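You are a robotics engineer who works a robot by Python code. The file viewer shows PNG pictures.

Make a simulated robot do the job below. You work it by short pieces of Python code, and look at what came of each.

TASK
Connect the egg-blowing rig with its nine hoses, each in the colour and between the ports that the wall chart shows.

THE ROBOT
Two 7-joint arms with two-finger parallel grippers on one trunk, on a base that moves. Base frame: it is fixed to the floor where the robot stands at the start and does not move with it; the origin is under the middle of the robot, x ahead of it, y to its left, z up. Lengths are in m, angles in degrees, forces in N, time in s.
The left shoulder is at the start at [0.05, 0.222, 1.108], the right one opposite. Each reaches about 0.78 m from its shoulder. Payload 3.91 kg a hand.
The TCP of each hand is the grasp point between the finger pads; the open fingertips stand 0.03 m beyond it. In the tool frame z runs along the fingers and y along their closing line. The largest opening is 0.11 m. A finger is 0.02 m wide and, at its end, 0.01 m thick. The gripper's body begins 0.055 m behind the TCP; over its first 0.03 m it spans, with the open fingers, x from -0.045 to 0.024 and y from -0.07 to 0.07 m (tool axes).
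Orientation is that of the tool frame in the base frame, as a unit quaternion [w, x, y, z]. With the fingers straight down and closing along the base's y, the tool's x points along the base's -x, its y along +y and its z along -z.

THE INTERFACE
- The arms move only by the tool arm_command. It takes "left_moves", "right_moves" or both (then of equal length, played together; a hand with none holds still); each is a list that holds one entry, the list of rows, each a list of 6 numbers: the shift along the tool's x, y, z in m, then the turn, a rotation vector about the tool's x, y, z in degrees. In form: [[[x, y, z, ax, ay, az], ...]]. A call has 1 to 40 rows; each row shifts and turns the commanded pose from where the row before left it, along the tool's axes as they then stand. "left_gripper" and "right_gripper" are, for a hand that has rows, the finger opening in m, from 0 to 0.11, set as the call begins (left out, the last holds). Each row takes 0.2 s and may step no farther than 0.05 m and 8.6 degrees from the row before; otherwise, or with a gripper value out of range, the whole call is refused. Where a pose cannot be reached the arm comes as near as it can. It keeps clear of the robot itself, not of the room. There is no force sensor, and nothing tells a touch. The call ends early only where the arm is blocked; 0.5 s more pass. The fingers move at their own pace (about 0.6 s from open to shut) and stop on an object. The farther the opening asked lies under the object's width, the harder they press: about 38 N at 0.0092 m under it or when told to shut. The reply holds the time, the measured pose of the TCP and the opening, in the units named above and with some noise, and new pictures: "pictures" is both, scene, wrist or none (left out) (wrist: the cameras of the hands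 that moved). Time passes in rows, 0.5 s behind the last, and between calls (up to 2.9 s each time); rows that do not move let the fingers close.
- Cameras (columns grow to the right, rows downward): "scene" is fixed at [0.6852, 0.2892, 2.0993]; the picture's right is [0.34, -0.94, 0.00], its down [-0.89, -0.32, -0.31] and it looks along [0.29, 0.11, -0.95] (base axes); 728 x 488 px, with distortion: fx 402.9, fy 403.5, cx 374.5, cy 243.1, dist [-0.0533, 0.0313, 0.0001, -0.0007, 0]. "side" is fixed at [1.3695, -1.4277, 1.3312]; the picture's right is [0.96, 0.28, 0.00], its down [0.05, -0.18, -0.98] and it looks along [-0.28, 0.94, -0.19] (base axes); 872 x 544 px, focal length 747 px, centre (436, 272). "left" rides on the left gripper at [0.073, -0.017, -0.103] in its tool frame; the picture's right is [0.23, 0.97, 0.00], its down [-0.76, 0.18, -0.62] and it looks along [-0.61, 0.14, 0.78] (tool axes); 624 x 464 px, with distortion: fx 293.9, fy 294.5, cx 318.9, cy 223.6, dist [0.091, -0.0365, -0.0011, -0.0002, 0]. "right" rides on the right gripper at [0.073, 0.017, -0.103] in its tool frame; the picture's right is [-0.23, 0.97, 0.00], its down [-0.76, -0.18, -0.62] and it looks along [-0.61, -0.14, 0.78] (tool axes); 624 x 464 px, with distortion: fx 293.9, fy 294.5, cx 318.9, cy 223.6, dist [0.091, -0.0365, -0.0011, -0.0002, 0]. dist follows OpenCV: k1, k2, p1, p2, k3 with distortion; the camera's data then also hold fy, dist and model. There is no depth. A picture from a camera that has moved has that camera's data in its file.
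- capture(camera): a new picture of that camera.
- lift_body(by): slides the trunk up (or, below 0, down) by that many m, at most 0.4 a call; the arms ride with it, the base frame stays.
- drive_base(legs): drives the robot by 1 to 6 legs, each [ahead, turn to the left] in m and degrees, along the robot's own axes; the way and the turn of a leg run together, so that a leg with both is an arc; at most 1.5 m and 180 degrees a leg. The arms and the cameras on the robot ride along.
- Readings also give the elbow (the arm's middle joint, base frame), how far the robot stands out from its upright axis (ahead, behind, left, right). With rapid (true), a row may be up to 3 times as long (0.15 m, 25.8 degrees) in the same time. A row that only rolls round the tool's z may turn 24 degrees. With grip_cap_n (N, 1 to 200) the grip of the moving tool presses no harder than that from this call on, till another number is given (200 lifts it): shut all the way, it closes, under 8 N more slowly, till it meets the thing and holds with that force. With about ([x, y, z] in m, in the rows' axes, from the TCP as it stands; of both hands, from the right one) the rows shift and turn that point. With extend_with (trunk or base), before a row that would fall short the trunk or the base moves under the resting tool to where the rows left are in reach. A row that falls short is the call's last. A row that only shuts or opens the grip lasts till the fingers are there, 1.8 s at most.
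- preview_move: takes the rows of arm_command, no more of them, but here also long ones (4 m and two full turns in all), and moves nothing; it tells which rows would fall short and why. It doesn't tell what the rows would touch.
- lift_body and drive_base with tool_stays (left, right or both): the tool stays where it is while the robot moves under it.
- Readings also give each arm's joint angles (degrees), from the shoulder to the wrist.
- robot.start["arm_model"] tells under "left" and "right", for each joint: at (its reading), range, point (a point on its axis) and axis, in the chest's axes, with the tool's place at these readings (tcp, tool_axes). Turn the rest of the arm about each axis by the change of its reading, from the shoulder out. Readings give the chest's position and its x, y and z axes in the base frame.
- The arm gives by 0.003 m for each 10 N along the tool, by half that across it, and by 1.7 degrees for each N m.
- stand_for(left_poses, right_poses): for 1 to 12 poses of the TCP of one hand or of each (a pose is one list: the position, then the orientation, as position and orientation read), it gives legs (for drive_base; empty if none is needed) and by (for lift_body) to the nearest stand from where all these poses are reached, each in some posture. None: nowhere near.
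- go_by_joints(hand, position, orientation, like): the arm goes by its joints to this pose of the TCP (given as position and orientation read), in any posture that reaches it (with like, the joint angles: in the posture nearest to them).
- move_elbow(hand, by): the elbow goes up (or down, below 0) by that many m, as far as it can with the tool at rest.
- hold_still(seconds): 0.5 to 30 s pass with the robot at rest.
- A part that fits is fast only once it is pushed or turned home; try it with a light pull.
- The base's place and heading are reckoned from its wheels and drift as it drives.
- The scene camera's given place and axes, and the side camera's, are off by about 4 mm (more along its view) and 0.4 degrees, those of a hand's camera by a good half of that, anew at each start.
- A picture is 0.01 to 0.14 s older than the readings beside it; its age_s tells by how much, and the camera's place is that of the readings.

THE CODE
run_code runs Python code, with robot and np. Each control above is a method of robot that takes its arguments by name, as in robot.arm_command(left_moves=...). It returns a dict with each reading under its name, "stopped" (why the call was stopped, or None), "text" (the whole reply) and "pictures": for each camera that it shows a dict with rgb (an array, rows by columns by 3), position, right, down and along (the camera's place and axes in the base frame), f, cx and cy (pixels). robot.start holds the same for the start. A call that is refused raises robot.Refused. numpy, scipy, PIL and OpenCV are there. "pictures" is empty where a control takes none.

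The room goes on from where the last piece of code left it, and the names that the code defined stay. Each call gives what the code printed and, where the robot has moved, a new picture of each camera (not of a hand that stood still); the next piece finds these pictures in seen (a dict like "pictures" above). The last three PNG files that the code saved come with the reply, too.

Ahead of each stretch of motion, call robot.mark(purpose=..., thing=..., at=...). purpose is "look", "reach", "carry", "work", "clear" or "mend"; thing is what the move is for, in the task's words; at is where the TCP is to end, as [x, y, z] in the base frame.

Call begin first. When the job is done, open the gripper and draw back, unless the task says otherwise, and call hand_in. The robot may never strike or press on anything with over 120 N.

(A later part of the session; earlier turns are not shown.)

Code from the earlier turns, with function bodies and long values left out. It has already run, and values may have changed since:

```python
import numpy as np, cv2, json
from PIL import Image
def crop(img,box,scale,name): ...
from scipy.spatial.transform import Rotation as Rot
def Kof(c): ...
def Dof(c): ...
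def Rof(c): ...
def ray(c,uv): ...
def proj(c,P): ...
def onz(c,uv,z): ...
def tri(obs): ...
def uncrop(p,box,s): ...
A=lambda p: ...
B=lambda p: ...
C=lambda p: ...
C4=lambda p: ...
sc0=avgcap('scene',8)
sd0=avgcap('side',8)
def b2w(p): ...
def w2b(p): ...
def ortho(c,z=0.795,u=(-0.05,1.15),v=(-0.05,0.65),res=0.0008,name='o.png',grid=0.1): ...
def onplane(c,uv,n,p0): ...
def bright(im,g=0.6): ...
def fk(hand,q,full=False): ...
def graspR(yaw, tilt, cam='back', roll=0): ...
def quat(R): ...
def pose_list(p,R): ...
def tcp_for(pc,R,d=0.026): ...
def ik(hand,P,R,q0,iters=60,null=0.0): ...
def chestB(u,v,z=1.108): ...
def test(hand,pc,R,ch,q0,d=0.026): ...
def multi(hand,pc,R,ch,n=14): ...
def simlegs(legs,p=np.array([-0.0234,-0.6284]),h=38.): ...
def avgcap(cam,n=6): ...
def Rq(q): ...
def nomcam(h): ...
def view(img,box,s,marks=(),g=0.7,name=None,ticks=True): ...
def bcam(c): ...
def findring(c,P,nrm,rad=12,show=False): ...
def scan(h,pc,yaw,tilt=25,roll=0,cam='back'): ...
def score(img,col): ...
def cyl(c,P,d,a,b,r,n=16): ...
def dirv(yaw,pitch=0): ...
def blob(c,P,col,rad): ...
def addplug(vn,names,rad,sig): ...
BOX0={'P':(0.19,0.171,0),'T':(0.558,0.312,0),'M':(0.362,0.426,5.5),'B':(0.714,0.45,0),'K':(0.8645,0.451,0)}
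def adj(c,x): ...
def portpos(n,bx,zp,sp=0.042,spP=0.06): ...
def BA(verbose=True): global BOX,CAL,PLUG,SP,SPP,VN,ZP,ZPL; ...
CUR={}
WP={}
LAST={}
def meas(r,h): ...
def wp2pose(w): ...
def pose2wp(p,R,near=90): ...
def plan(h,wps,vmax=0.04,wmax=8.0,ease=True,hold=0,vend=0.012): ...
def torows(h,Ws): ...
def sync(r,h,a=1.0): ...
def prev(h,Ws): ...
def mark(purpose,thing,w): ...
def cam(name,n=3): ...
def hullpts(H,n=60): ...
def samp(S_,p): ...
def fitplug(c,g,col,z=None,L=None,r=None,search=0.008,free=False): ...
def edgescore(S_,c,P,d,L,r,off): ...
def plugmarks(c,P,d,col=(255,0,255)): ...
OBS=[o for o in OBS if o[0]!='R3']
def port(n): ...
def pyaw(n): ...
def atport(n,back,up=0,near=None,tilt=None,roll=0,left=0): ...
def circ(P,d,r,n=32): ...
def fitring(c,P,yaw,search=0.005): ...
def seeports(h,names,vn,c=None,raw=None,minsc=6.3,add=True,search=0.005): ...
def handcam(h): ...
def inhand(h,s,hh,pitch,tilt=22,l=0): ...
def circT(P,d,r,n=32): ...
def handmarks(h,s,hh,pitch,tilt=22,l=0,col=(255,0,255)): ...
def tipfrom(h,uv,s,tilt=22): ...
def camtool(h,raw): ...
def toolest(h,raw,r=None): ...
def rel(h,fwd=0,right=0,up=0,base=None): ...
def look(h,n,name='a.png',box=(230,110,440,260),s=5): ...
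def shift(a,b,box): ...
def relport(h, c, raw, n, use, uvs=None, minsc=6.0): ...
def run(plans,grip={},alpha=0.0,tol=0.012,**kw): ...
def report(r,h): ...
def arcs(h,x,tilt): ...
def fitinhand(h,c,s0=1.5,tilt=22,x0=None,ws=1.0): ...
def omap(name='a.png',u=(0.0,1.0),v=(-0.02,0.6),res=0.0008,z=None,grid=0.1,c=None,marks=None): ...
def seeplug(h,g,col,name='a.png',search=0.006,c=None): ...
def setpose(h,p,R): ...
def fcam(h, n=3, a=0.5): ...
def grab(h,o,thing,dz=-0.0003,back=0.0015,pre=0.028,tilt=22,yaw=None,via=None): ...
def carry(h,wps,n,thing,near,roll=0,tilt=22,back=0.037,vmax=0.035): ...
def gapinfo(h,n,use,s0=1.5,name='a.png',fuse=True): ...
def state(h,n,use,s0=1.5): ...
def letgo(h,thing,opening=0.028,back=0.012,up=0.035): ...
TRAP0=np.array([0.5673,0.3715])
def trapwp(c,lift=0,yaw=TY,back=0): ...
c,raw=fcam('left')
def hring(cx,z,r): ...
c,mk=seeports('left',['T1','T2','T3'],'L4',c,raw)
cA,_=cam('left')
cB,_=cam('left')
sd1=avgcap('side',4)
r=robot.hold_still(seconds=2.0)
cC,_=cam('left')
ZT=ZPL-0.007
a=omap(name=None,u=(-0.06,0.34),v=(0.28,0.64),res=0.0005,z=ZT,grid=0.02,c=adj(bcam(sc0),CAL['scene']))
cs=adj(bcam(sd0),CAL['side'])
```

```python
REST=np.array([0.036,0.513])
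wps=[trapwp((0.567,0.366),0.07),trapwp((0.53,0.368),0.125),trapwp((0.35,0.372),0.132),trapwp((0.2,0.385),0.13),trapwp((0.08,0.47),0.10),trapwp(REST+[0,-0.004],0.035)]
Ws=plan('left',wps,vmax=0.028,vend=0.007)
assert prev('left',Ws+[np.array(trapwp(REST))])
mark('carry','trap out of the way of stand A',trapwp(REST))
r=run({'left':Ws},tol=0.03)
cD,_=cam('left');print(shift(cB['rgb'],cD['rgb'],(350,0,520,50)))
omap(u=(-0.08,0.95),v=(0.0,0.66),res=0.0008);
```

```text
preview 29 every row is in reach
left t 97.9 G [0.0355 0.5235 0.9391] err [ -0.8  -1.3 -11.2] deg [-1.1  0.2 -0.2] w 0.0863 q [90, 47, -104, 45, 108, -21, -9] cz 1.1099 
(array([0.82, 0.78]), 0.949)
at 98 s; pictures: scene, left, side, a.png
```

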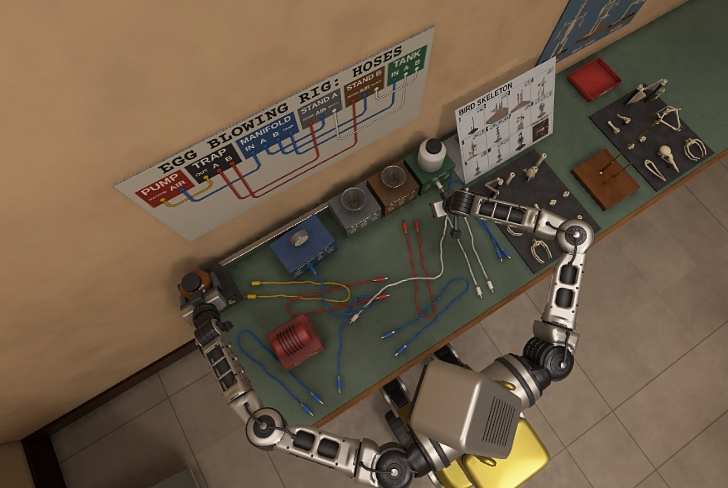

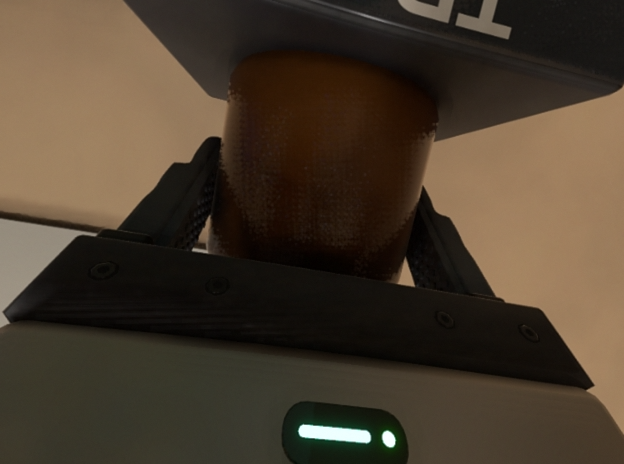

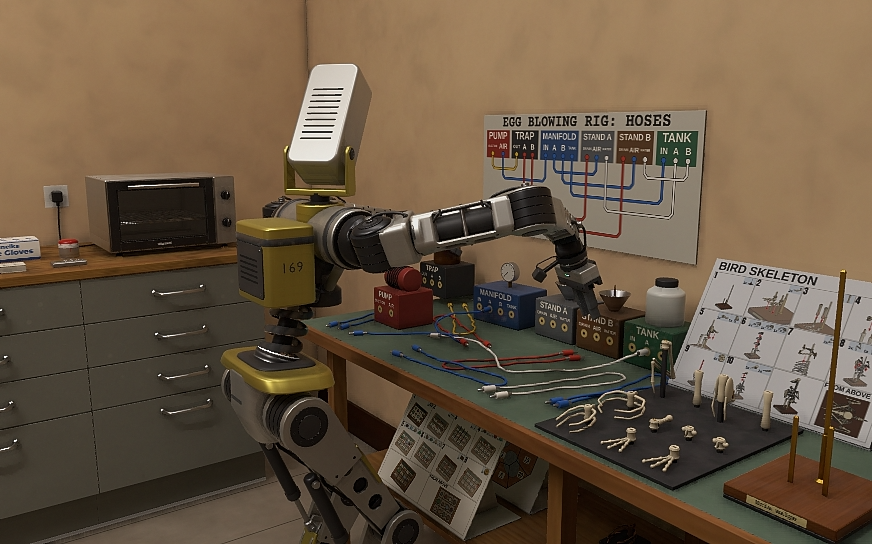

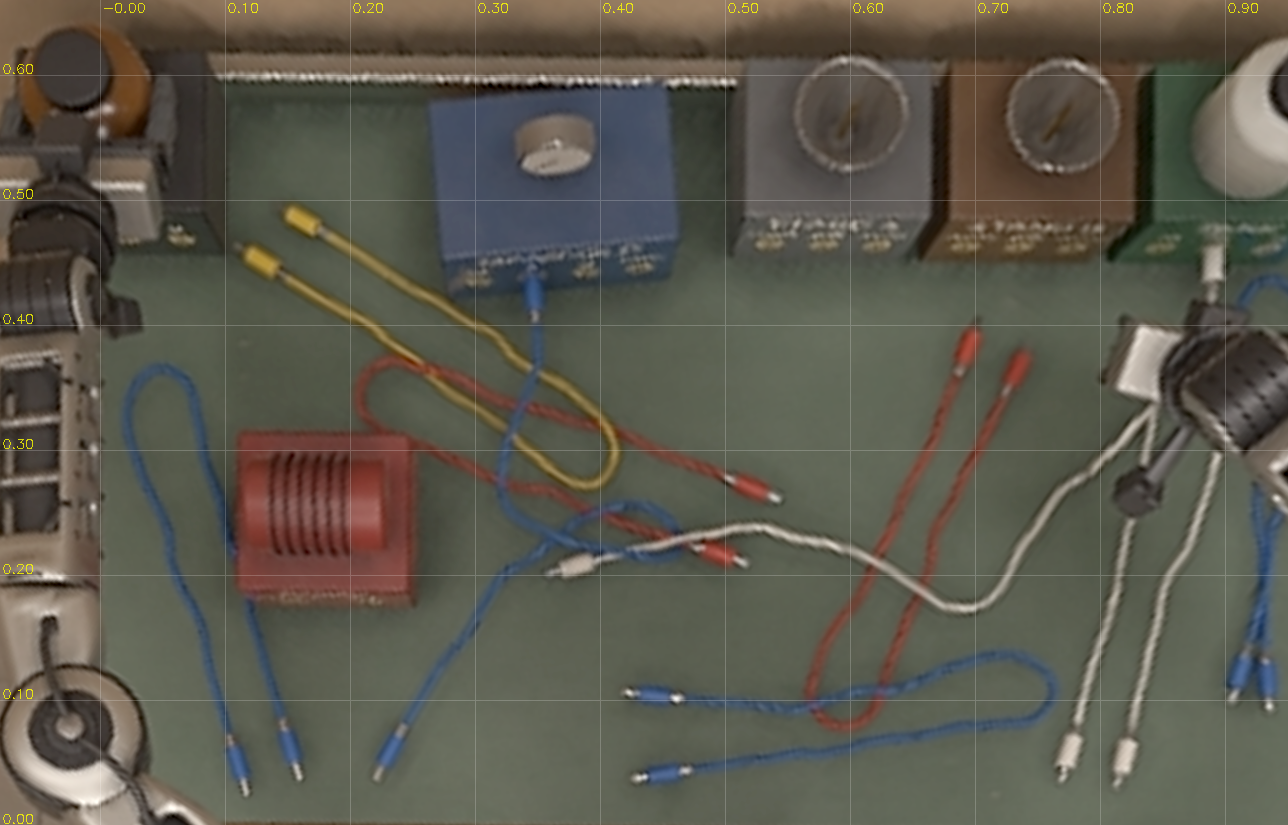

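```python
Wl=plan('left',[trapwp(REST,0.002)],vmax=0.006,vend=0.004)
Wr=plan('right',[[0.72,0.365,0.86,-291,22,0],[0.691,0.379,ZPL+0.035,-292,22,0]])
r=run({'left':Wl,'right':Wr},{'right':0.034},tol=0.03)
c,raw=fcam('right')
BOX0['A']=(0.5735,0.4533,-0.6);BOX['A']=np.array(BOX0['A'])
c,mk=seeports('right',['A2','A3','B1','B2'],'R7',c,raw)
cs,rs=cam('side',6);seeports('side',['A1','A2','A3','M3','M4'],'sd1',cs,rs,minsc=5.5)
o=seeplug('right',np.array([*PLUG['R2a'],68.]),'r',c=c)
view(cs['rgb'],(465,285,615,350),8,name='b.png');
```

```text
left t 99.8 G [0.0378 0.5285 0.9167] err [ 1.5 -0.5 -1. ] deg [-0.2  0.1 -0.2] w 0.0863 q [84, 45, -99, 40, 111, -19, -15] cz 1.107 
right t 99.8 G [0.6899 0.3795 0.8224] err [-1.1  0.6 -1.2] deg [-0.3  0.1  0.1] w 0.0341 q [98, 26, -121, 76, 82, -58, 76] cz 1.107 
   A2 d mm [-0.1  0.   1.7] score 12.6 
   A3 d mm [-0.2  0.   1.5] score 13.0 
   B1 d mm [-8.   0.1 -3.4] score 4.5 SKIP
   B2 d mm [ 0.7 -0.   1. ] score 9.5 
   A1 d mm [-0.9  0.   0. ] score 7.9 
   A2 d mm [-1.6  0.  -0.1] score 6.4 
   A3 d mm [ 2.8 -0.  -5.7] score 4.3 SKIP
   M3 d mm [-0.5 -0.  -0.1] score 7.3 
   M4 d mm [-0.3 -0.  -0. ] score 7.6 
plug [ 0.694   0.3815 69.0819] moved [ 0.2 -0.8] score 7.6
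at 100 s; pictures: scene, right, left, side, a.png, b.png
```

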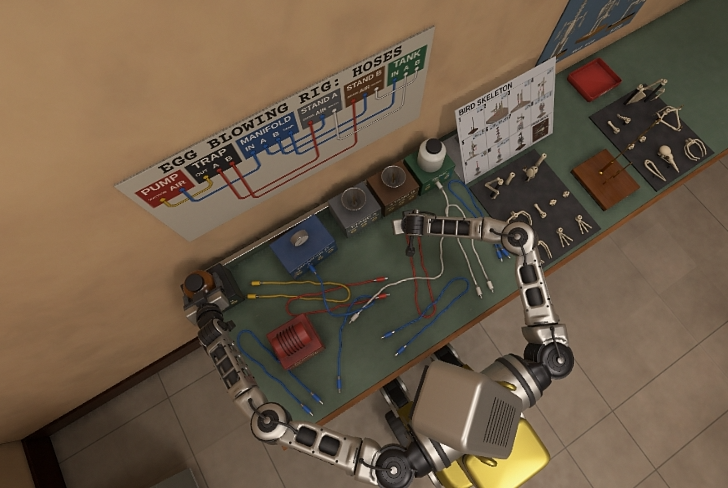

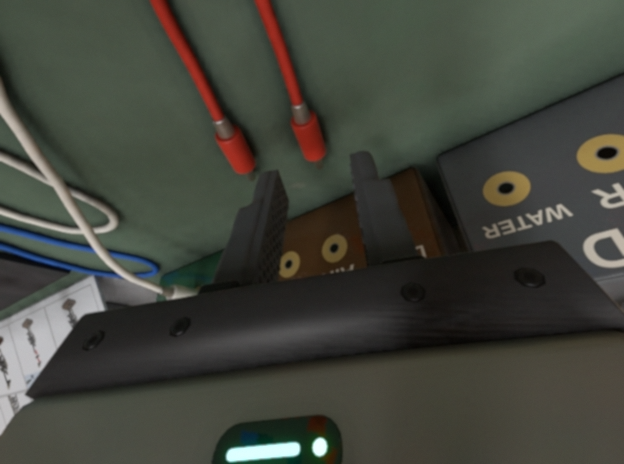

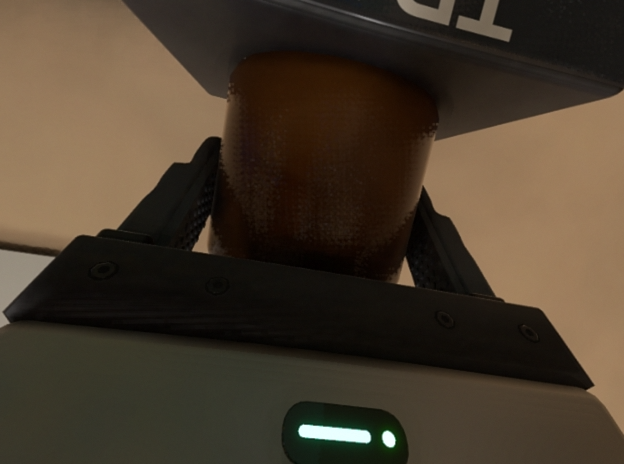

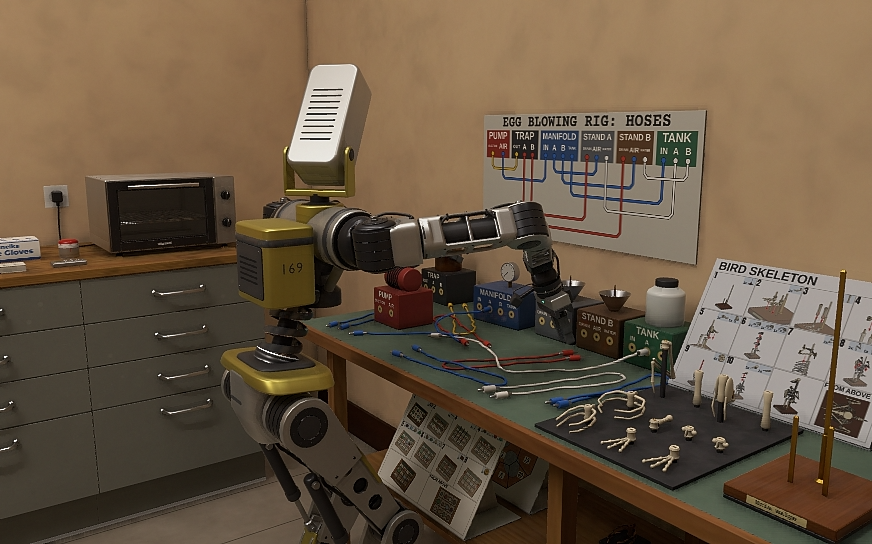

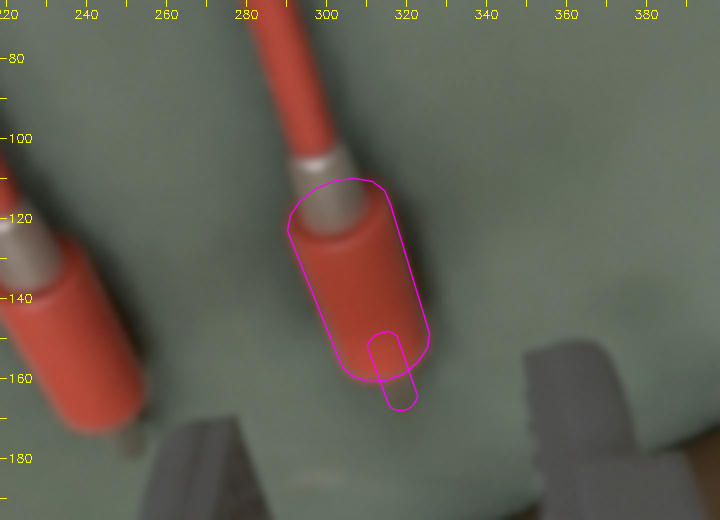

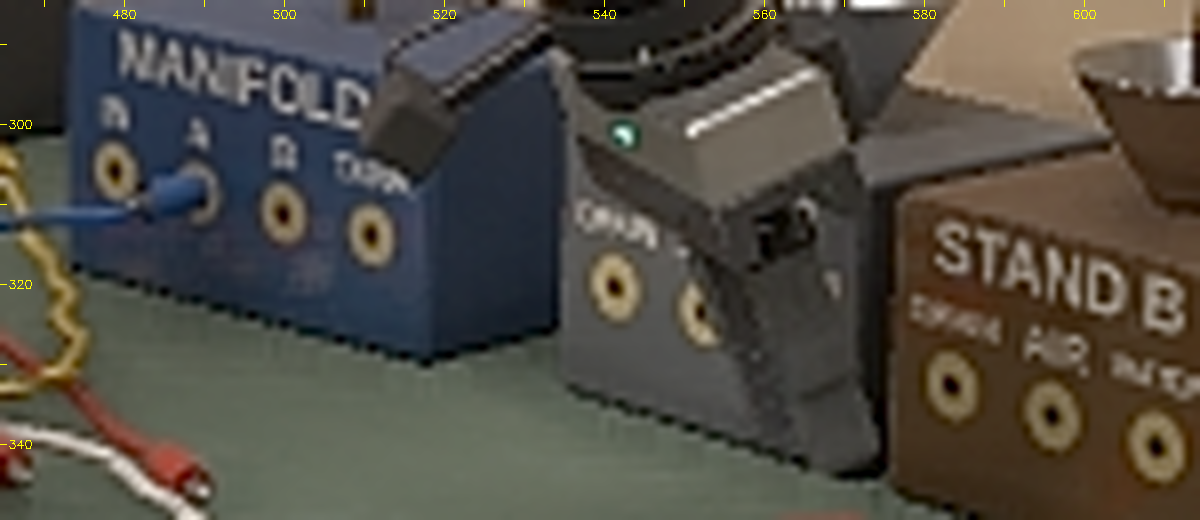

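```python
OBS[:]=[q for q in OBS if not(q[0]=='sd1' and q[1]=='A2')];BA(False);print(BOX['A'],BOX['B'],ZP,ZPL)
import io,contextlib
def quiet(f,*a,**k):
    with contextlib.redirect_stdout(io.StringIO()): return f(*a,**k)
def gframe(h,Rt):
    # forward, right, up of the port's frame, as columns
    return None
def insert(h,n,use,thing,s0=1.8,name='a.png',press=0.0075,minsc=6.0):
    ims=[]
    def measure():
        c,raw=fcam(h,4);x,mk=quiet(fitinhand,h,c,s0,tilt=WP[h][4]);o=quiet(relport,h,c,raw,n,use,minsc=minsc)
        gap=o[0]-x[0]-25.5;dr=o[1]+x[3];du=o[2]-x[1]+1.0
        print('hand',x.round(1),'port',o.round(1),'gap %.1f right %.1f up %.1f'%(gap,dr,du))
        ims.append(view(c['rgb'],(285,135,350,240),4,mk,g=0.5));save();return x,o,gap,dr,du
    def save(): Image.fromarray(np.hstack(ims)).save(name)
    def depth():
        c,raw=cam(h,3);o=quiet(relport,h,c,raw,n,use,minsc=minsc);ims.append(view(c['rgb'],(285,135,350,240),4,g=0.5));save()
        print('   port',o.round(1),'shoulder gap %.1f'%(o[0]-x[0]-12));return o
    def shiftby(f,dr,du,dp):
        w=WP[h].copy();R=Rot.from_rotvec(dirv(w[3])*np.radians(w[5])).as_matrix()
        w[:3]+=f/1e3*dirv(w[3])+R@(dr/1e3*dirv(w[3]-90)+np.array([0,0,du/1e3]));w[4]-=dp;return w
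    mark('work',thing,shiftby(20,0,0,0))
    x,o,gap,dr,du=measure()
    assert abs(x[2])<7 and -4.5<x[1]<1 and gap>0 and max(abs(dr),abs(du))<7,'odd measure'
    dp=x[2] if abs(x[2])>1.0 else 0
    if np.hypot(dr,du)>1.6 or abs(dp)>2.5 or gap>9:
        quiet(run,{h:plan(h,[shiftby(max(gap-4.5,0),dr,du+(0 if dp else -24*np.radians(x[2])),dp)],vend=0.003)})
        x,o,gap,dr,du=measure();dp=0
        assert max(abs(dr),abs(du))<3
    if not dp: du-=24*np.radians(x[2])
    b=shiftby(0,dr,du,dp);f0=o[0];e=gap+5.5
    fs=[min(1.5,gap/2)]+list(np.linspace(min(1.5,gap/2),e,int(np.ceil((e-1.5)/2.8))+1)[1:])
    run({h:[rel(h,f/1e3,base=b) for f in fs]},tol=0.03)
    o=depth()
    if o[0]-x[0]-12>12.0: LAST['ins']=(b,x,f0,e);print('NOT IN');return False
    seat=f0-x[0]-13.6
    run({h:[rel(h,f/1e3,base=b) for f in np.linspace(e,seat+press*1e3,6)[1:]]},tol=0.03)
    o=depth();top=seat+press*1e3
    if o[0]-x[0]-12>2.4:
        top+=3;run({h:[rel(h,top/1e3,base=b)]},tol=0.03);o=depth()
    tr=f0-o[0];LAST['ins']=(b,x,f0,top)
    mark('work','light pull on '+thing,rel(h,(tr-2)/1e3,base=b))
    # the give is what the readings show between command and tool
    give=-(meas(LAST['r'],h)[0]-CUR[h][0])@dirv(b[3])*1e3;neutral=top-0.5*(give+top-tr)
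    run({h:[rel(h,f/1e3,base=b) for f in(0.5*(top+neutral),neutral,neutral-1.8)]},tol=0.03)
    o2=depth();ok=(o2[0]-o[0]<0.7) and (o2[0]-x[0]-12<2.8);print('SEATED' if ok else 'CHECK');return ok
r=grab('right',o,'red hose')
r=carry('right',[],'B1','red hose to stand B DRAIN',-270,back=0.034) if False else None
Ws=plan('right',[[0.69,0.386,0.808,-286,22,0],atport('B1',0.048,0.004,-270),atport('B1',0.034,0.0015,-270)],vmax=0.02,vend=0.006)
mark('carry','red hose to stand B DRAIN',atport('B1',0.014,0.002,-270));run({'right':Ws})
insert('right','B1',['B1','B2','B3'],'red hose in stand B DRAIN')
```

```text
[ 0.5728  0.4538 -0.6752] [ 0.7251  0.4518 -0.6157] 0.8214352015973091 0.7887887804240525
right t 101.7 G [0.6928 0.3784 0.7885] err [-0.7 -1.6  0. ] deg [-0.2 -0.  -0. ] w 0.0279 q [94, 25, -122, 73, 80, -55, 77] cz 1.1101 
right t 102.2 G [0.6933 0.3796 0.788 ] err [-0.1 -0.5 -0.5] deg [ 0.1  0.1 -0.1] w 0.0121 q [94, 25, -122, 73, 79, -54, 77] cz 1.1101 
right t 103.7 G [0.6823 0.4184 0.8228] err [-0.5  0.2 -0.1] deg [-0.1 -0.2 -0.1] w 0.0121 q [95, 24, -118, 64, 90, -52, 44] cz 1.1078 
hand [ 1.9 -1.2  2.5  0. ] port [34.7 -0.8 -1.3] gap 7.3 right -0.8 up 0.9
hand [ 1.9 -1.2  0.  -0. ] port [31.6 -0.4 -2.3] gap 4.3 right -0.4 up -0.0
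right t 108.2 G [0.681  0.4288 0.8247] err [-0.7 -2.   1. ] deg [-0.2  0.2 -0.3] w 0.0121 q [93, 21, -115, 56, 95, -56, 37] cz 1.1078 
   port [23.9  0.6 -3.6] shoulder gap 10.0
right t 109.4 G [0.682  0.4366 0.8255] err [ 0.1 -7.6  2. ] deg [-1.2 -0.   0. ] w 0.0121 q [91, 18, -114, 49, 97, -58, 33] cz 1.108 
   port [15.2  0.2 -2.8] shoulder gap 1.3
right t 110.2 G [0.681  0.4362 0.8259] err [-0.7  0.5  2.1] deg [0.2 0.3 0.1] w 0.0121 q [92, 20, -114, 53, 95, -56, 35] cz 1.1077 
   port [15.8  0.5 -3.1] shoulder gap 1.9
SEATED
at 110 s; pictures: scene, right, side, a.png
```

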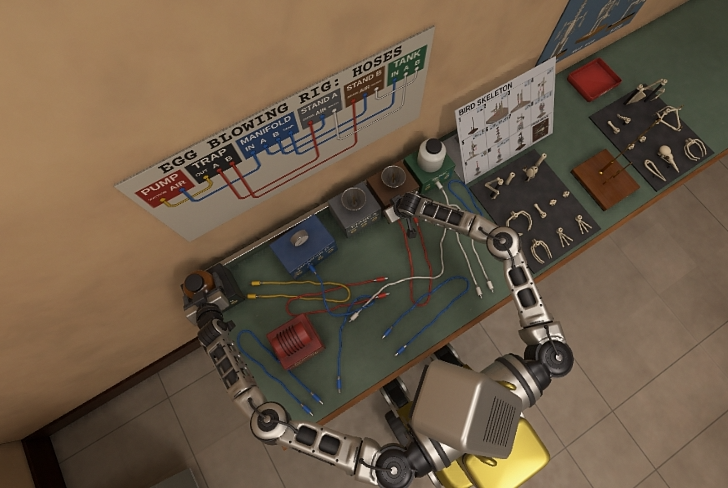

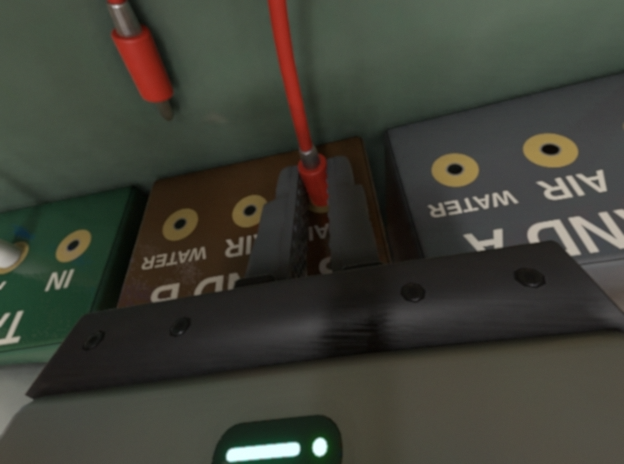

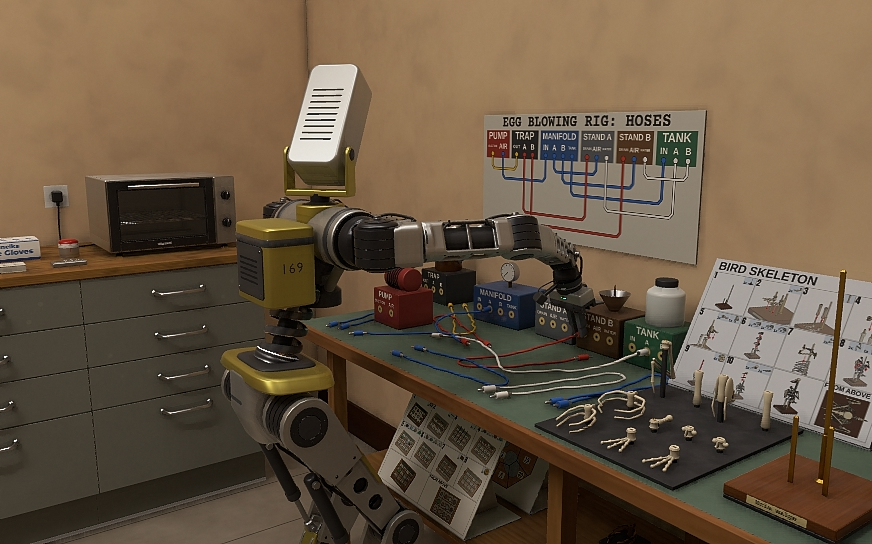

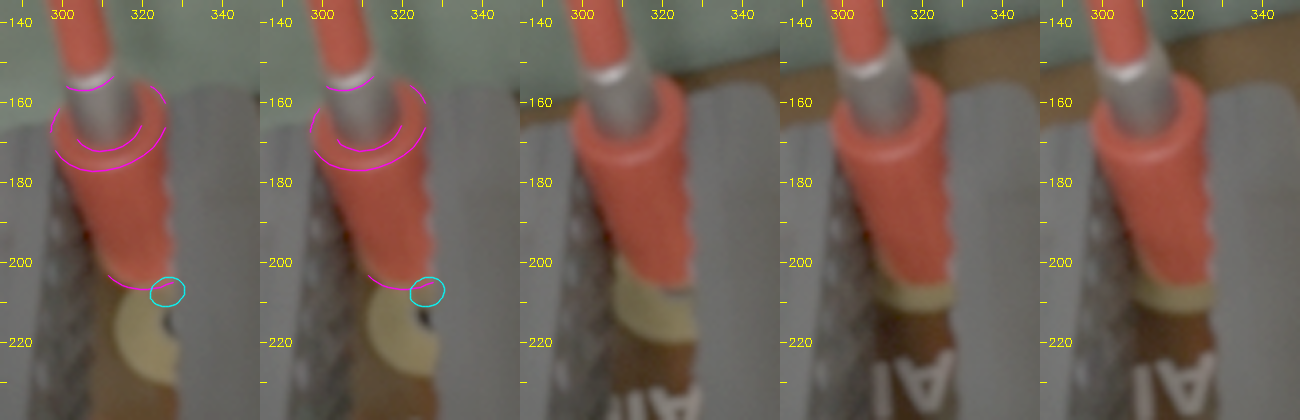

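```python
def hover(h,ws,g,yaw,thing,via=(),opening=0.034,up=0.035,tilt=22):
    d=dirv(yaw);w=[g[0]-0.002*d[0],g[1]-0.002*d[1],ZPL+up,yaw,tilt,0]
    Ws=plan(h,list(ws)+list(via)+[w]);wl=np.array(w);wl[2]=ZPL
    assert prev(h,Ws+[wl])
    mark('reach',thing,wl);return run({h:Ws},{h:opening})
ws=letgo('right','red hose at stand B DRAIN')
r=hover('right',ws,PLUG['R1a'],-378,'red hose',via=[[0.62,0.35,0.885,-315,22,0]],opening=0.03)
c,raw=fcam('right');o=seeplug('right',np.array([*PLUG['R1a'],-20.]),'r',c=c)
```

```text
right t 110.9 G [0.6817 0.4358 0.8244] err [-0.1 -0.8  0.7] deg [ 0.1  0.1 -0.1] w 0.0283 q [92, 20, -114, 53, 95, -56, 35] cz 1.1077 
preview 17 every row is in reach
right t 114.6 G [0.5176 0.2709 0.8241] err [-0.3  0.2  0.3] deg [-0.   0.3 -0.3] w 0.0301 q [94, -9, -120, 50, 107, -91, 163] cz 1.1075 
plug [  0.5198   0.2711 -23.0222] moved [-0.2  0.9] score 7.5
at 115 s; pictures: scene, right, side, a.png
```

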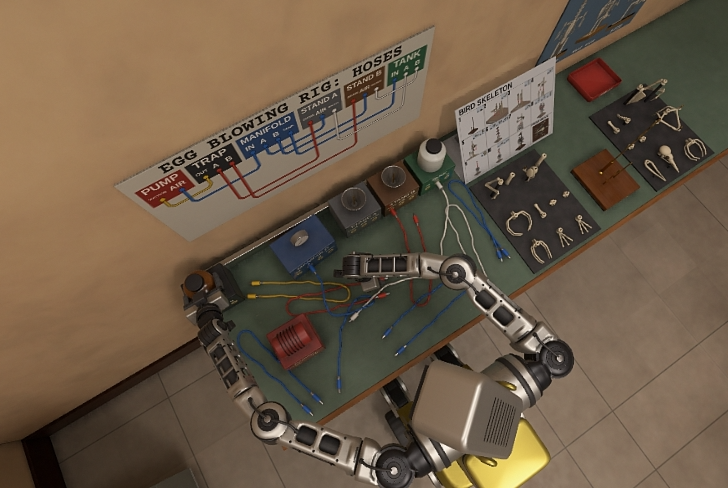

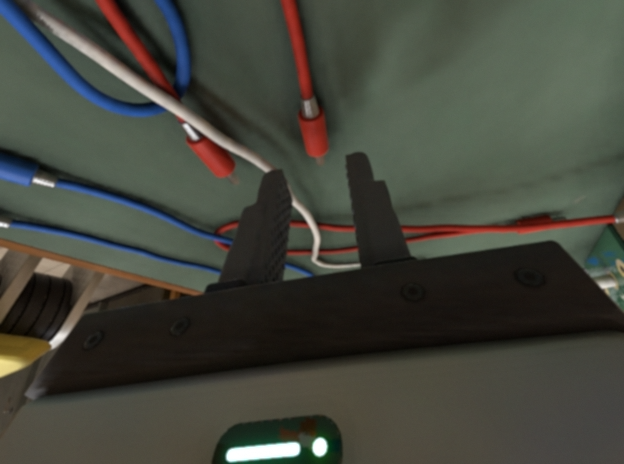

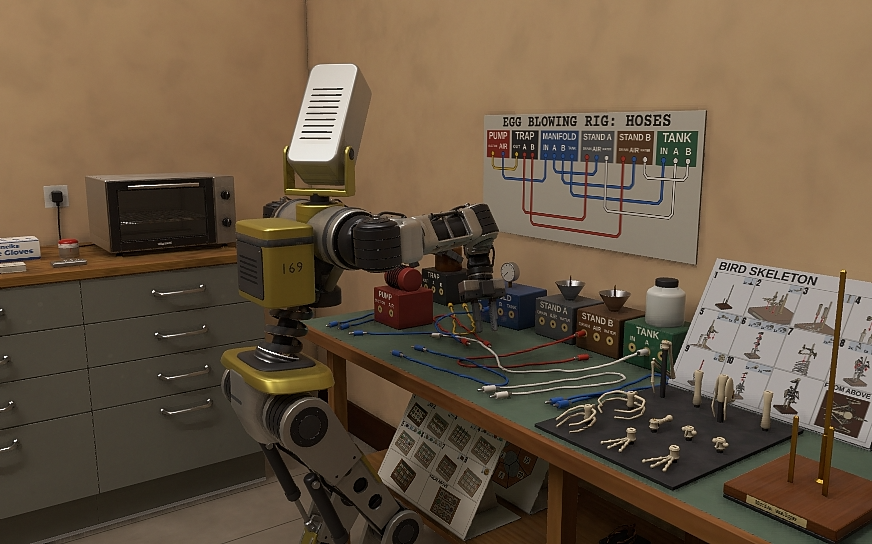

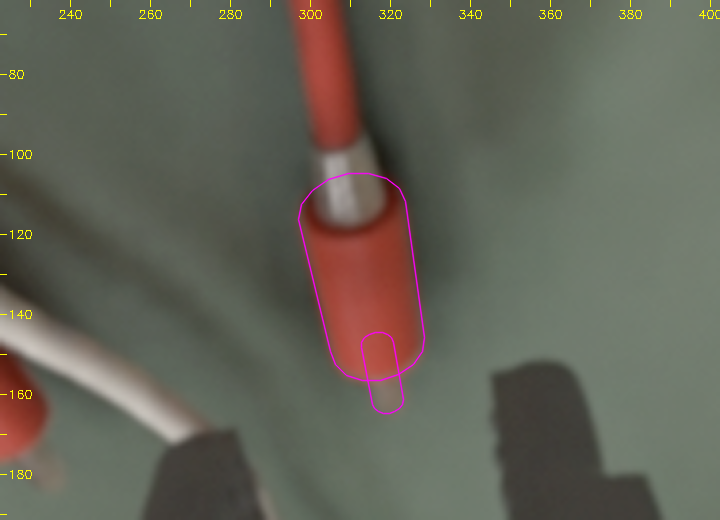

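```python
def carry(h,wps,n,thing,near,roll=0,tilt=22,back=0.034,vmax=0.035,last=None):
    Ws=plan(h,wps+[last or atport(n,back+0.025,0.02,near,tilt,roll),atport(n,back,0.0015,near,tilt,roll)],vmax=vmax,vend=0.007)
    assert prev(h,Ws+[np.array(atport(n,0.004,0.002,near,tilt-3,roll))])
    mark('carry',thing,atport(n,0.015,0.002,near,tilt,roll));return run({h:Ws})
r=grab('right',o,'red hose',yaw=-381,pre=0.026)
r=carry('right',[[0.517,0.28,0.82,-375,22,0],[0.50,0.345,0.86,-320,22,8]],'A1','red hose to stand A DRAIN',-270,roll=12)
insert('right','A1',['A1','A2','A3','M4'],'red hose in stand A DRAIN')
```

```text
right t 115.6 G [0.5178 0.2715 0.7887] err [-0.7 -0.2  0.1] deg [-0.1 -0.2  0.2] w 0.0264 q [89, -11, -121, 45, 105, -89, 164] cz 1.1074 
right t 116.1 G [0.5178 0.2711 0.7889] err [-0.8 -0.5  0.3] deg [-0.1 -0.4  0. ] w 0.0125 q [89, -11, -121, 45, 105, -89, 164] cz 1.1074 
preview 19 every row is in reach
right t 120.1 G [0.5299 0.4199 0.8223] err [-0.4 -0.4 -0.7] deg [-0.1  0.1 -0.2] w 0.0125 q [91, 9, -113, 56, 94, -48, 51] cz 1.1071 
hand [ 2.2 -2.3  0.2  0.2] port [36.  -0.1 -1.7] gap 8.3 right 0.1 up 1.6
right t 125.0 G [0.5283 0.4328 0.8255] err [-2.3 -0.8  1.3] deg [-0.4  0.3  0.5] w 0.0124 q [89, 7, -110, 49, 97, -50, 45] cz 1.1071 
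   port [23.8  0.9 -3.9] shoulder gap 9.7
right t 126.5 G [0.5288 0.4386 0.8249] err [-2.2 -8.6  0.9] deg [-1.3 -0.3  0.4] w 0.0124 q [88, 4, -108, 42, 99, -53, 40] cz 1.1074 
   port [16.9  0.9 -3.7] shoulder gap 2.8
right t 127.0 G [0.5288 0.4386 0.8249] err [ -2.3 -11.2   1. ] deg [-2.  -0.3  0.5] w 0.0125 q [87, 3, -108, 40, 99, -54, 39] cz 1.1074 
   port [16.9  1.  -3.5] shoulder gap 2.7
right t 127.7 G [0.5294 0.4393 0.8239] err [-1.2  1.8 -0.4] deg [0.1 0.2 0.5] w 0.0124 q [88, 6, -109, 46, 96, -50, 43] cz 1.1081 
   port [17.   0.9 -3.3] shoulder gap 2.9
CHECK
at 128 s; pictures: scene, right, side, a.png
```

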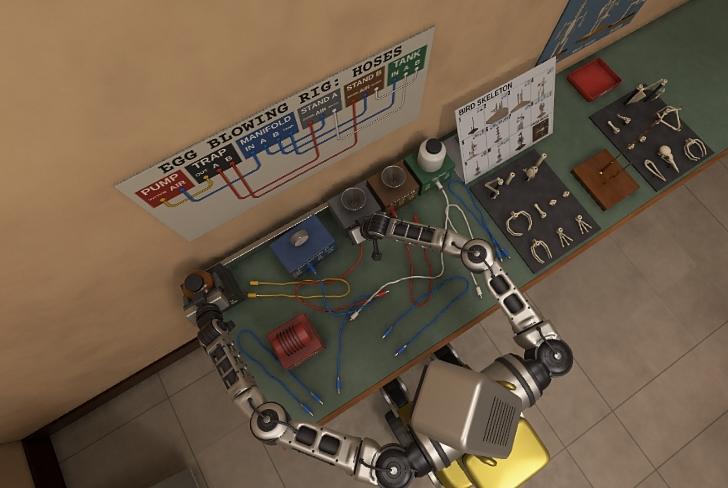

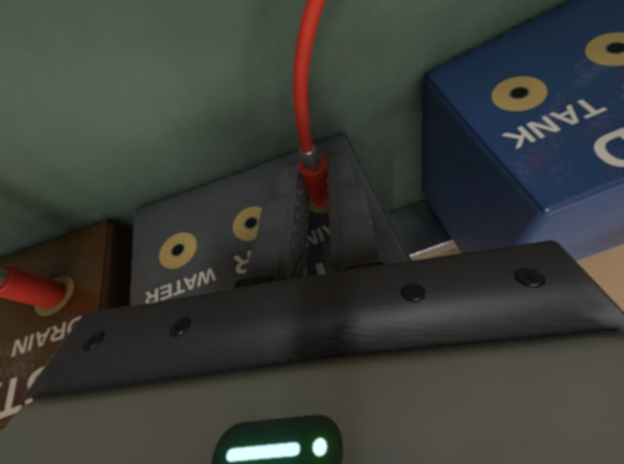

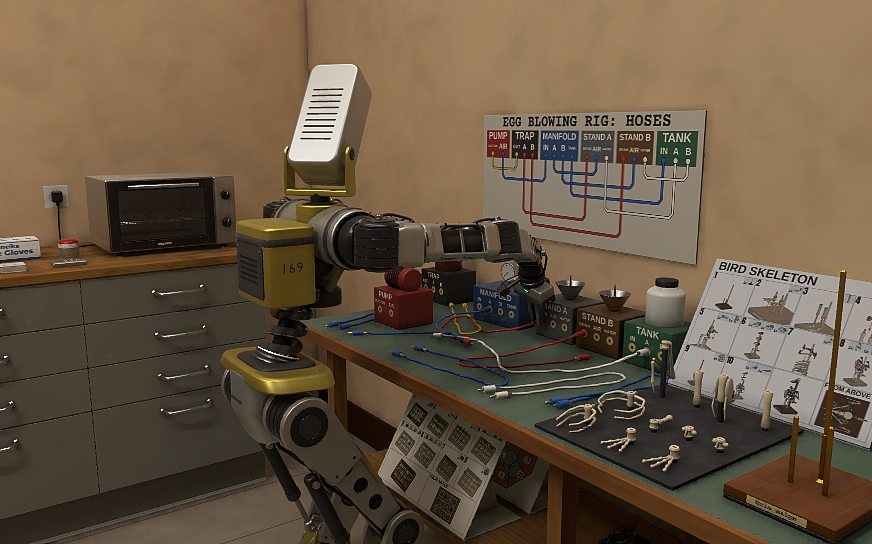

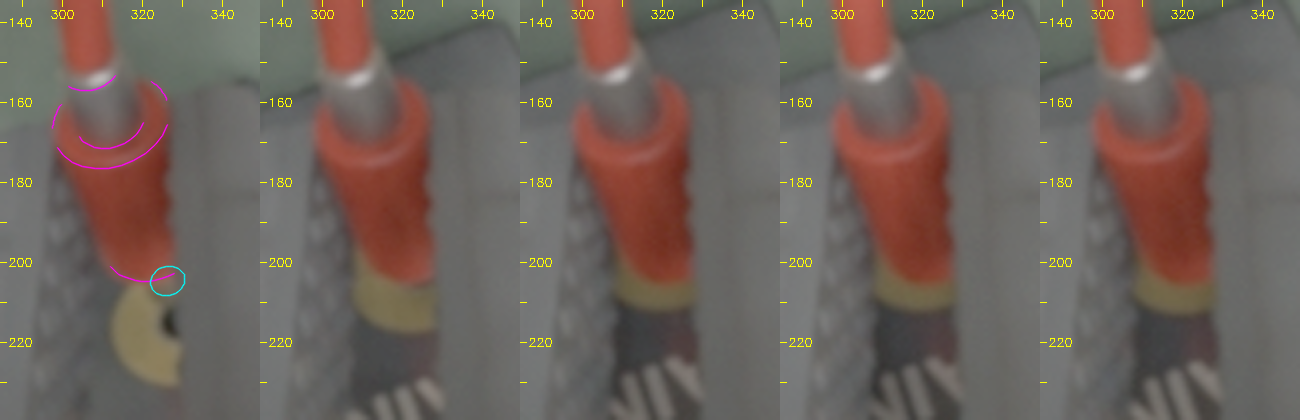

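```python
c=omap(u=(0.15,0.85),v=(-0.02,0.5),res=0.0005,grid=0.1);
cs,_=cam('side',8);view(cs['rgb'],(410,300,530,375),11,name='b.png');
```

```text
at 128 s; pictures: a.png, b.png
```

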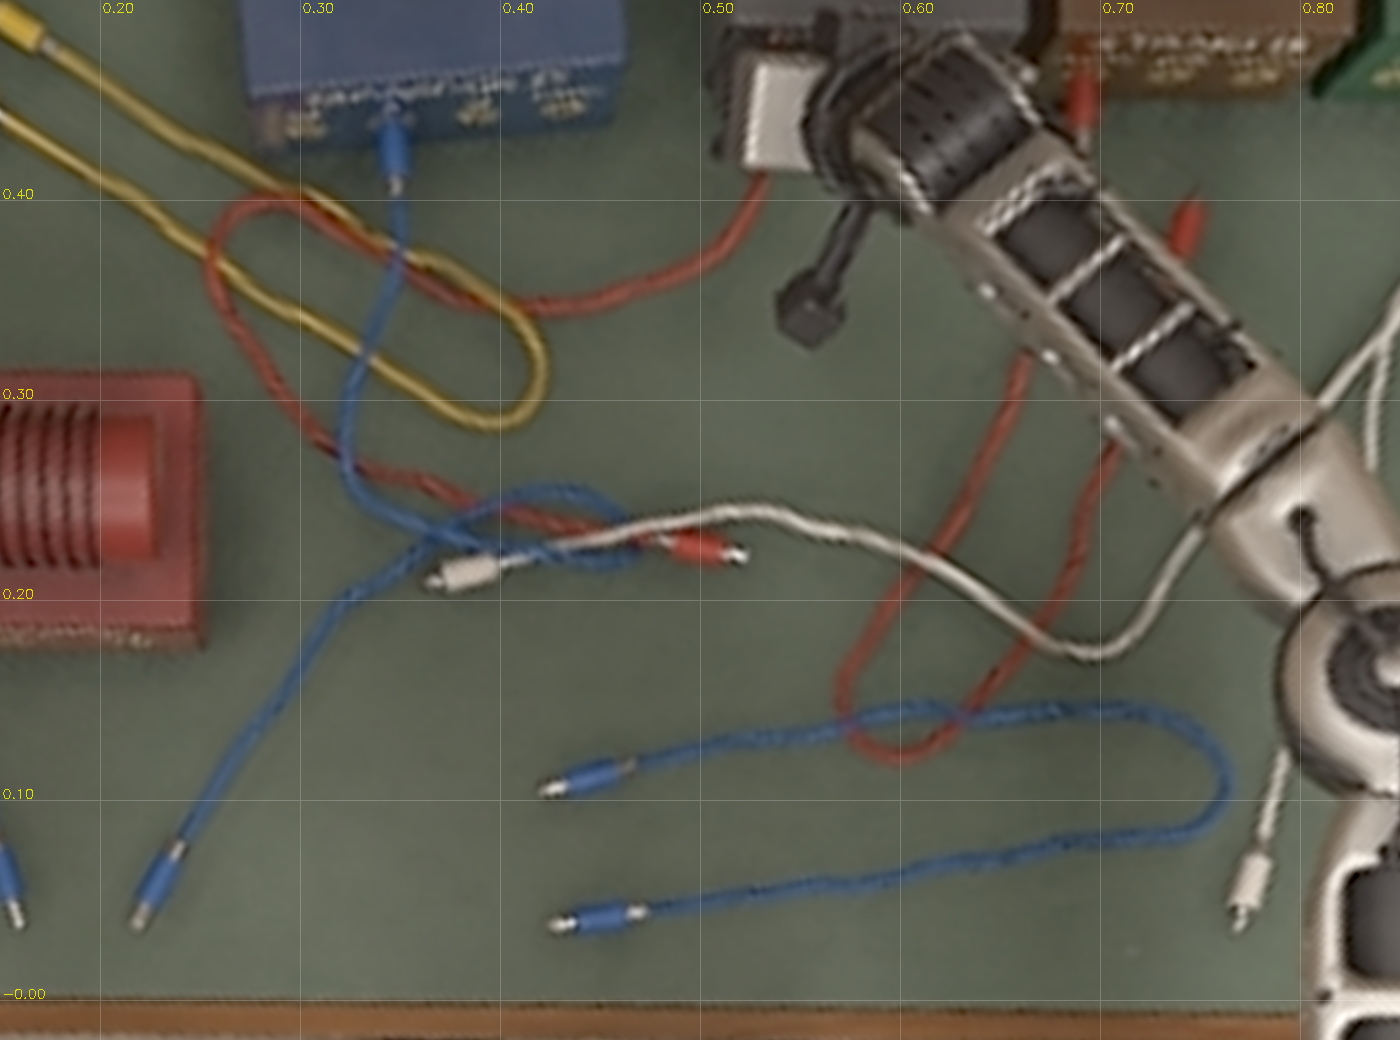

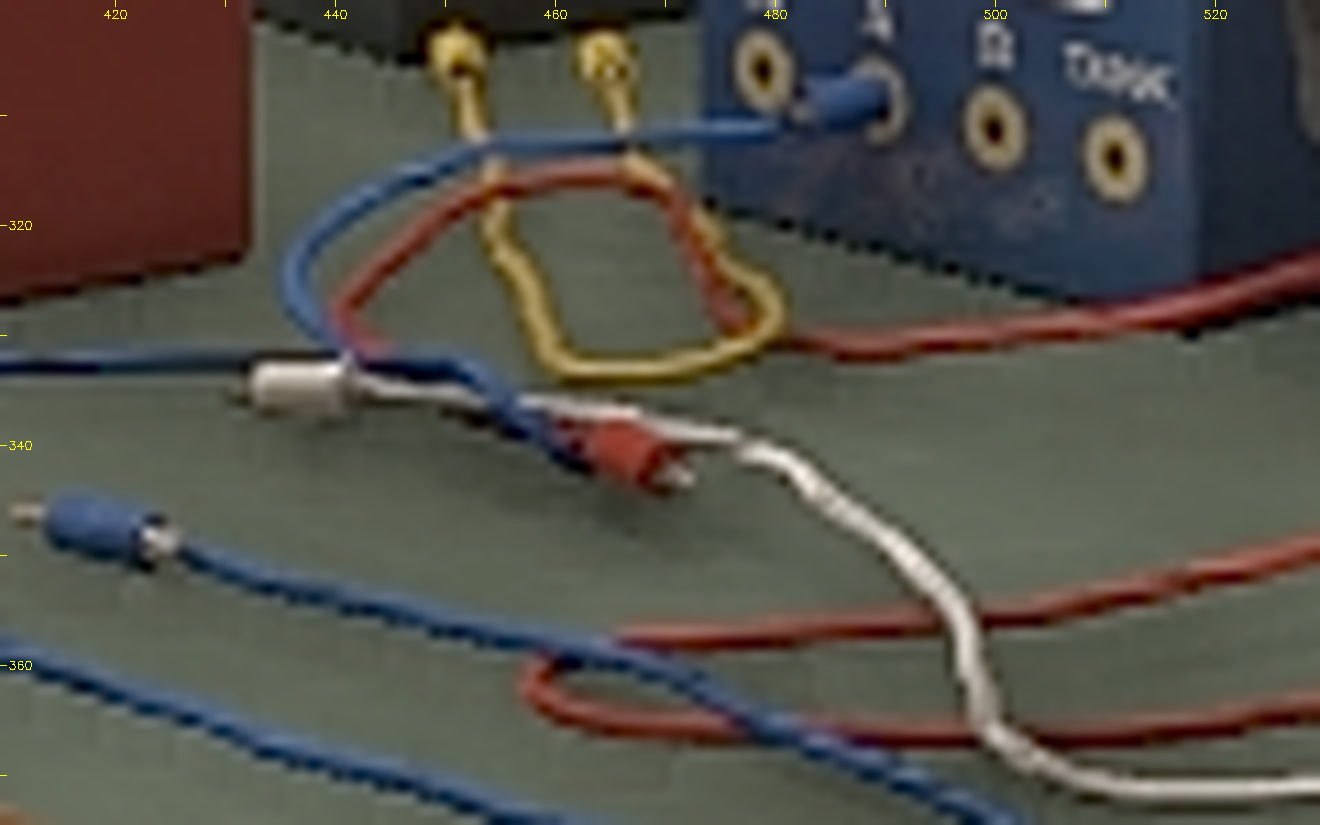

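```python
ws=letgo('right','red hose at stand A DRAIN')
r=hover('right',ws,(0.562,0.232),-190,'white hose caught in the blue hose',via=[[0.55,0.33,0.88,-240,22,4]],opening=0.034,up=0.05)
c,raw=fcam('right')
view(c['rgb'],(160,0,480,260),4,[(proj(c,[[0.562,0.232,z] for z in(0.785,0.795,0.805,0.815)]),(255,0,255))],name='a.png');
```

```text
right t 128.3 G [0.5299 0.4385 0.8261] err [-0.9  0.1  1.8] deg [-0.1  0.1 -0. ] w 0.0283 q [88, 6, -109, 46, 96, -51, 44] cz 1.1097 
preview 14 every row is in reach
right t 131.2 G [0.5629 0.2311 0.8392] err [-1.1 -0.5  0.4] deg [ 0.  -0.1  0.4] w 0.0333 q [96, 37, -110, 102, 99, -52, -22] cz 1.1091
at 131 s; pictures: scene, right, side, a.png
```

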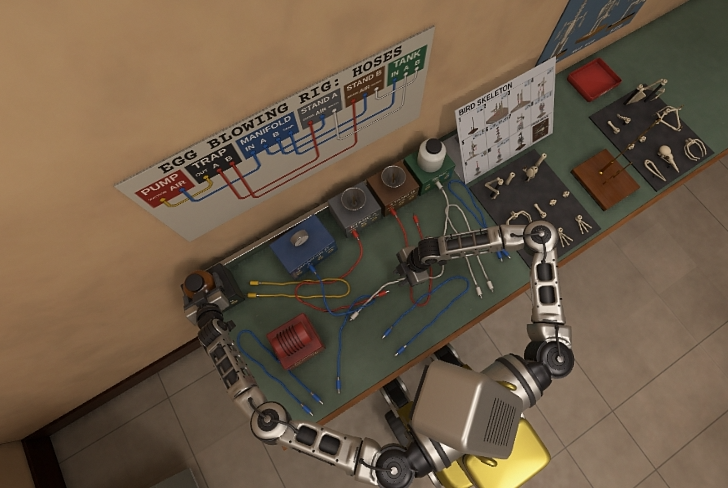

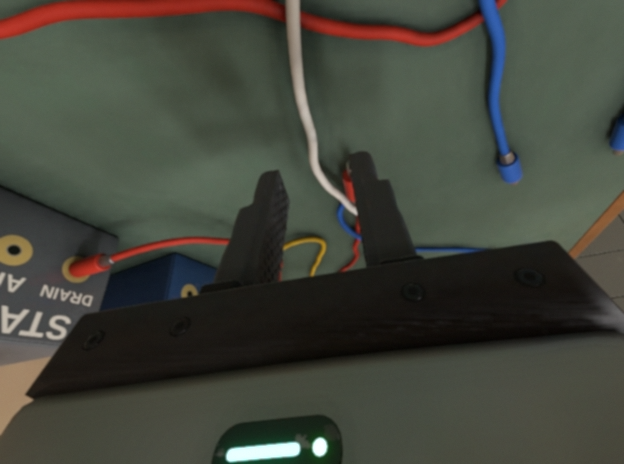

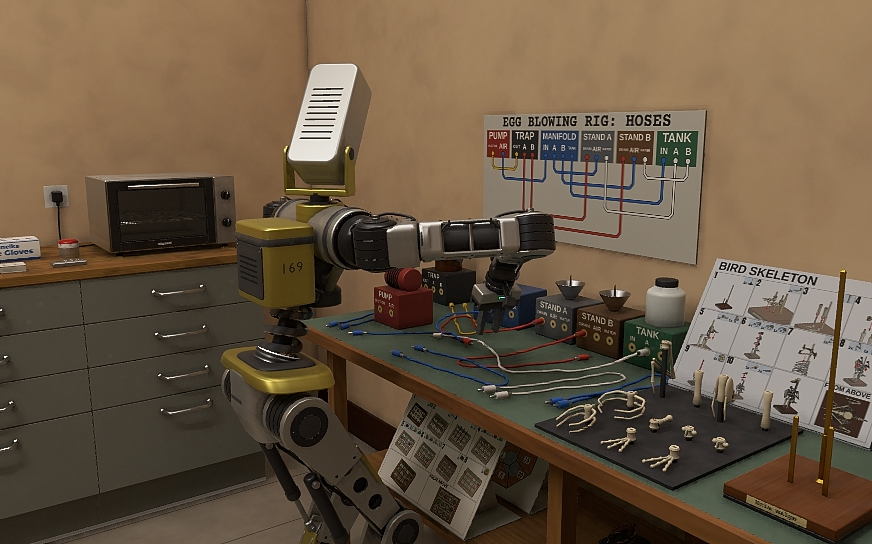

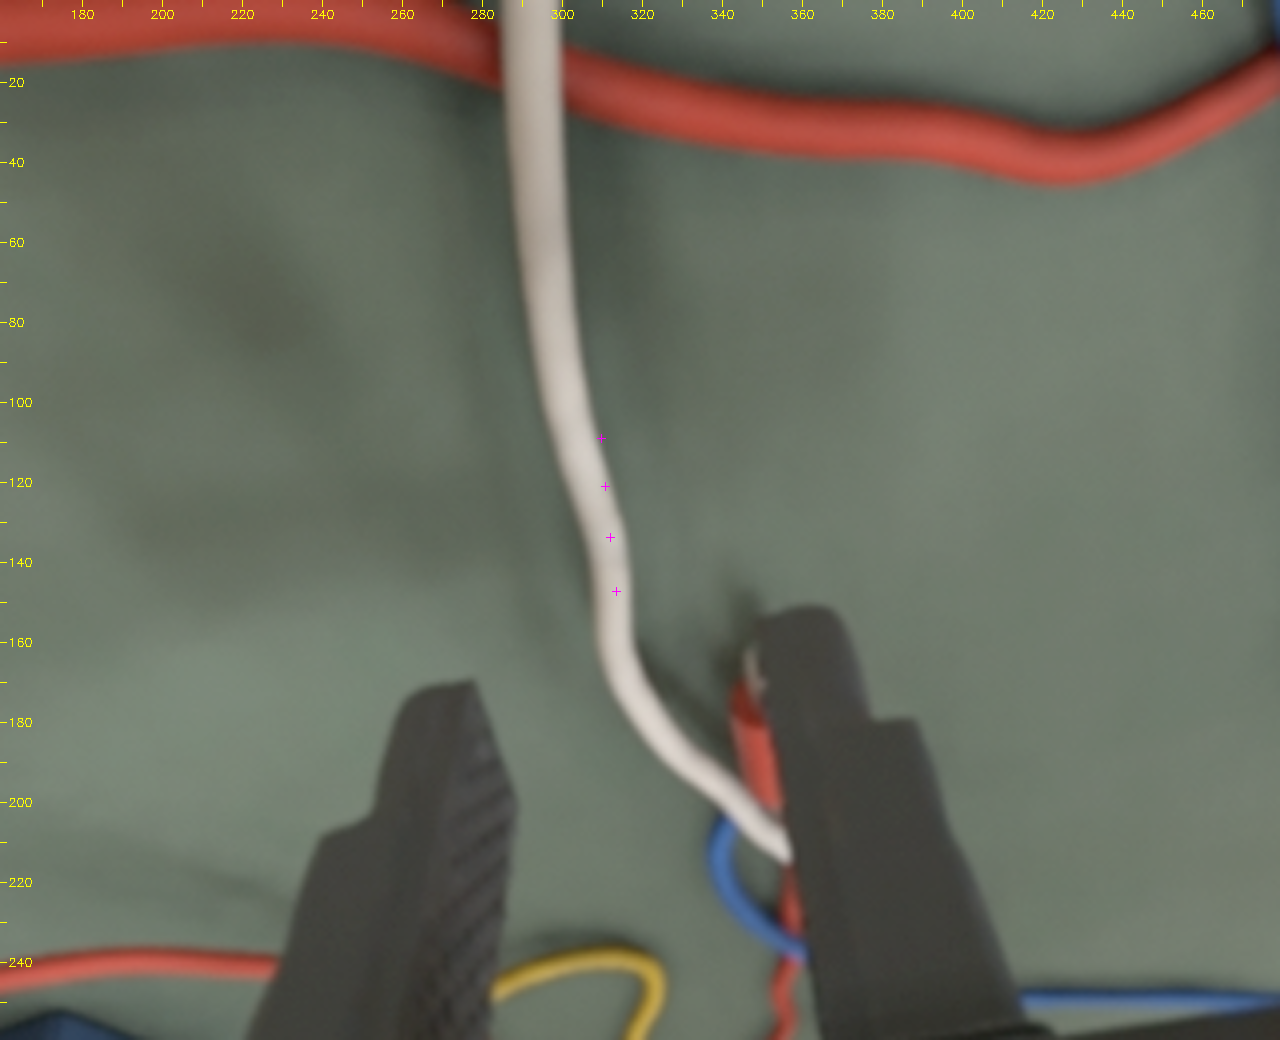

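```python
run({'right':plan('right',[[0.558,0.2335,0.791,-190,22,0]],vend=0.008)})
run({'right':[WP['right']]},{'right':0.002})
w=[0.648,0.245,0.812,-185,22,0];mark('work','draw the white hose out of the blue hose',w)
r=run({'right':plan('right',[[0.59,0.238,0.803,-188,22,0],w],vmax=0.015,vend=0.007)})
c=omap(u=(0.2,0.75),v=(0.02,0.46),res=0.0005,grid=0.1);
```

```text
right t 132.5 G [0.5592 0.2333 0.7907] err [ 1.1 -0.1 -0.3] deg [-0.1 -0.2  0.2] w 0.0333 q [91, 34, -113, 98, 96, -47, -22] cz 1.1057 
right t 133.0 G [0.5591 0.2328 0.7909] err [ 1.  -0.6 -0.1] deg [-0.2 -0.2  0.2] w 0.0047 q [91, 34, -113, 98, 96, -47, -21] cz 1.1056 
right t 134.9 G [0.6482 0.2443 0.8125] err [ 0.2 -0.6  0.5] deg [-0.3 -0.  -0.2] w 0.0047 q [91, 47, -110, 96, 105, -54, -44] cz 1.109
at 136 s; pictures: scene, right, side, a.png
```

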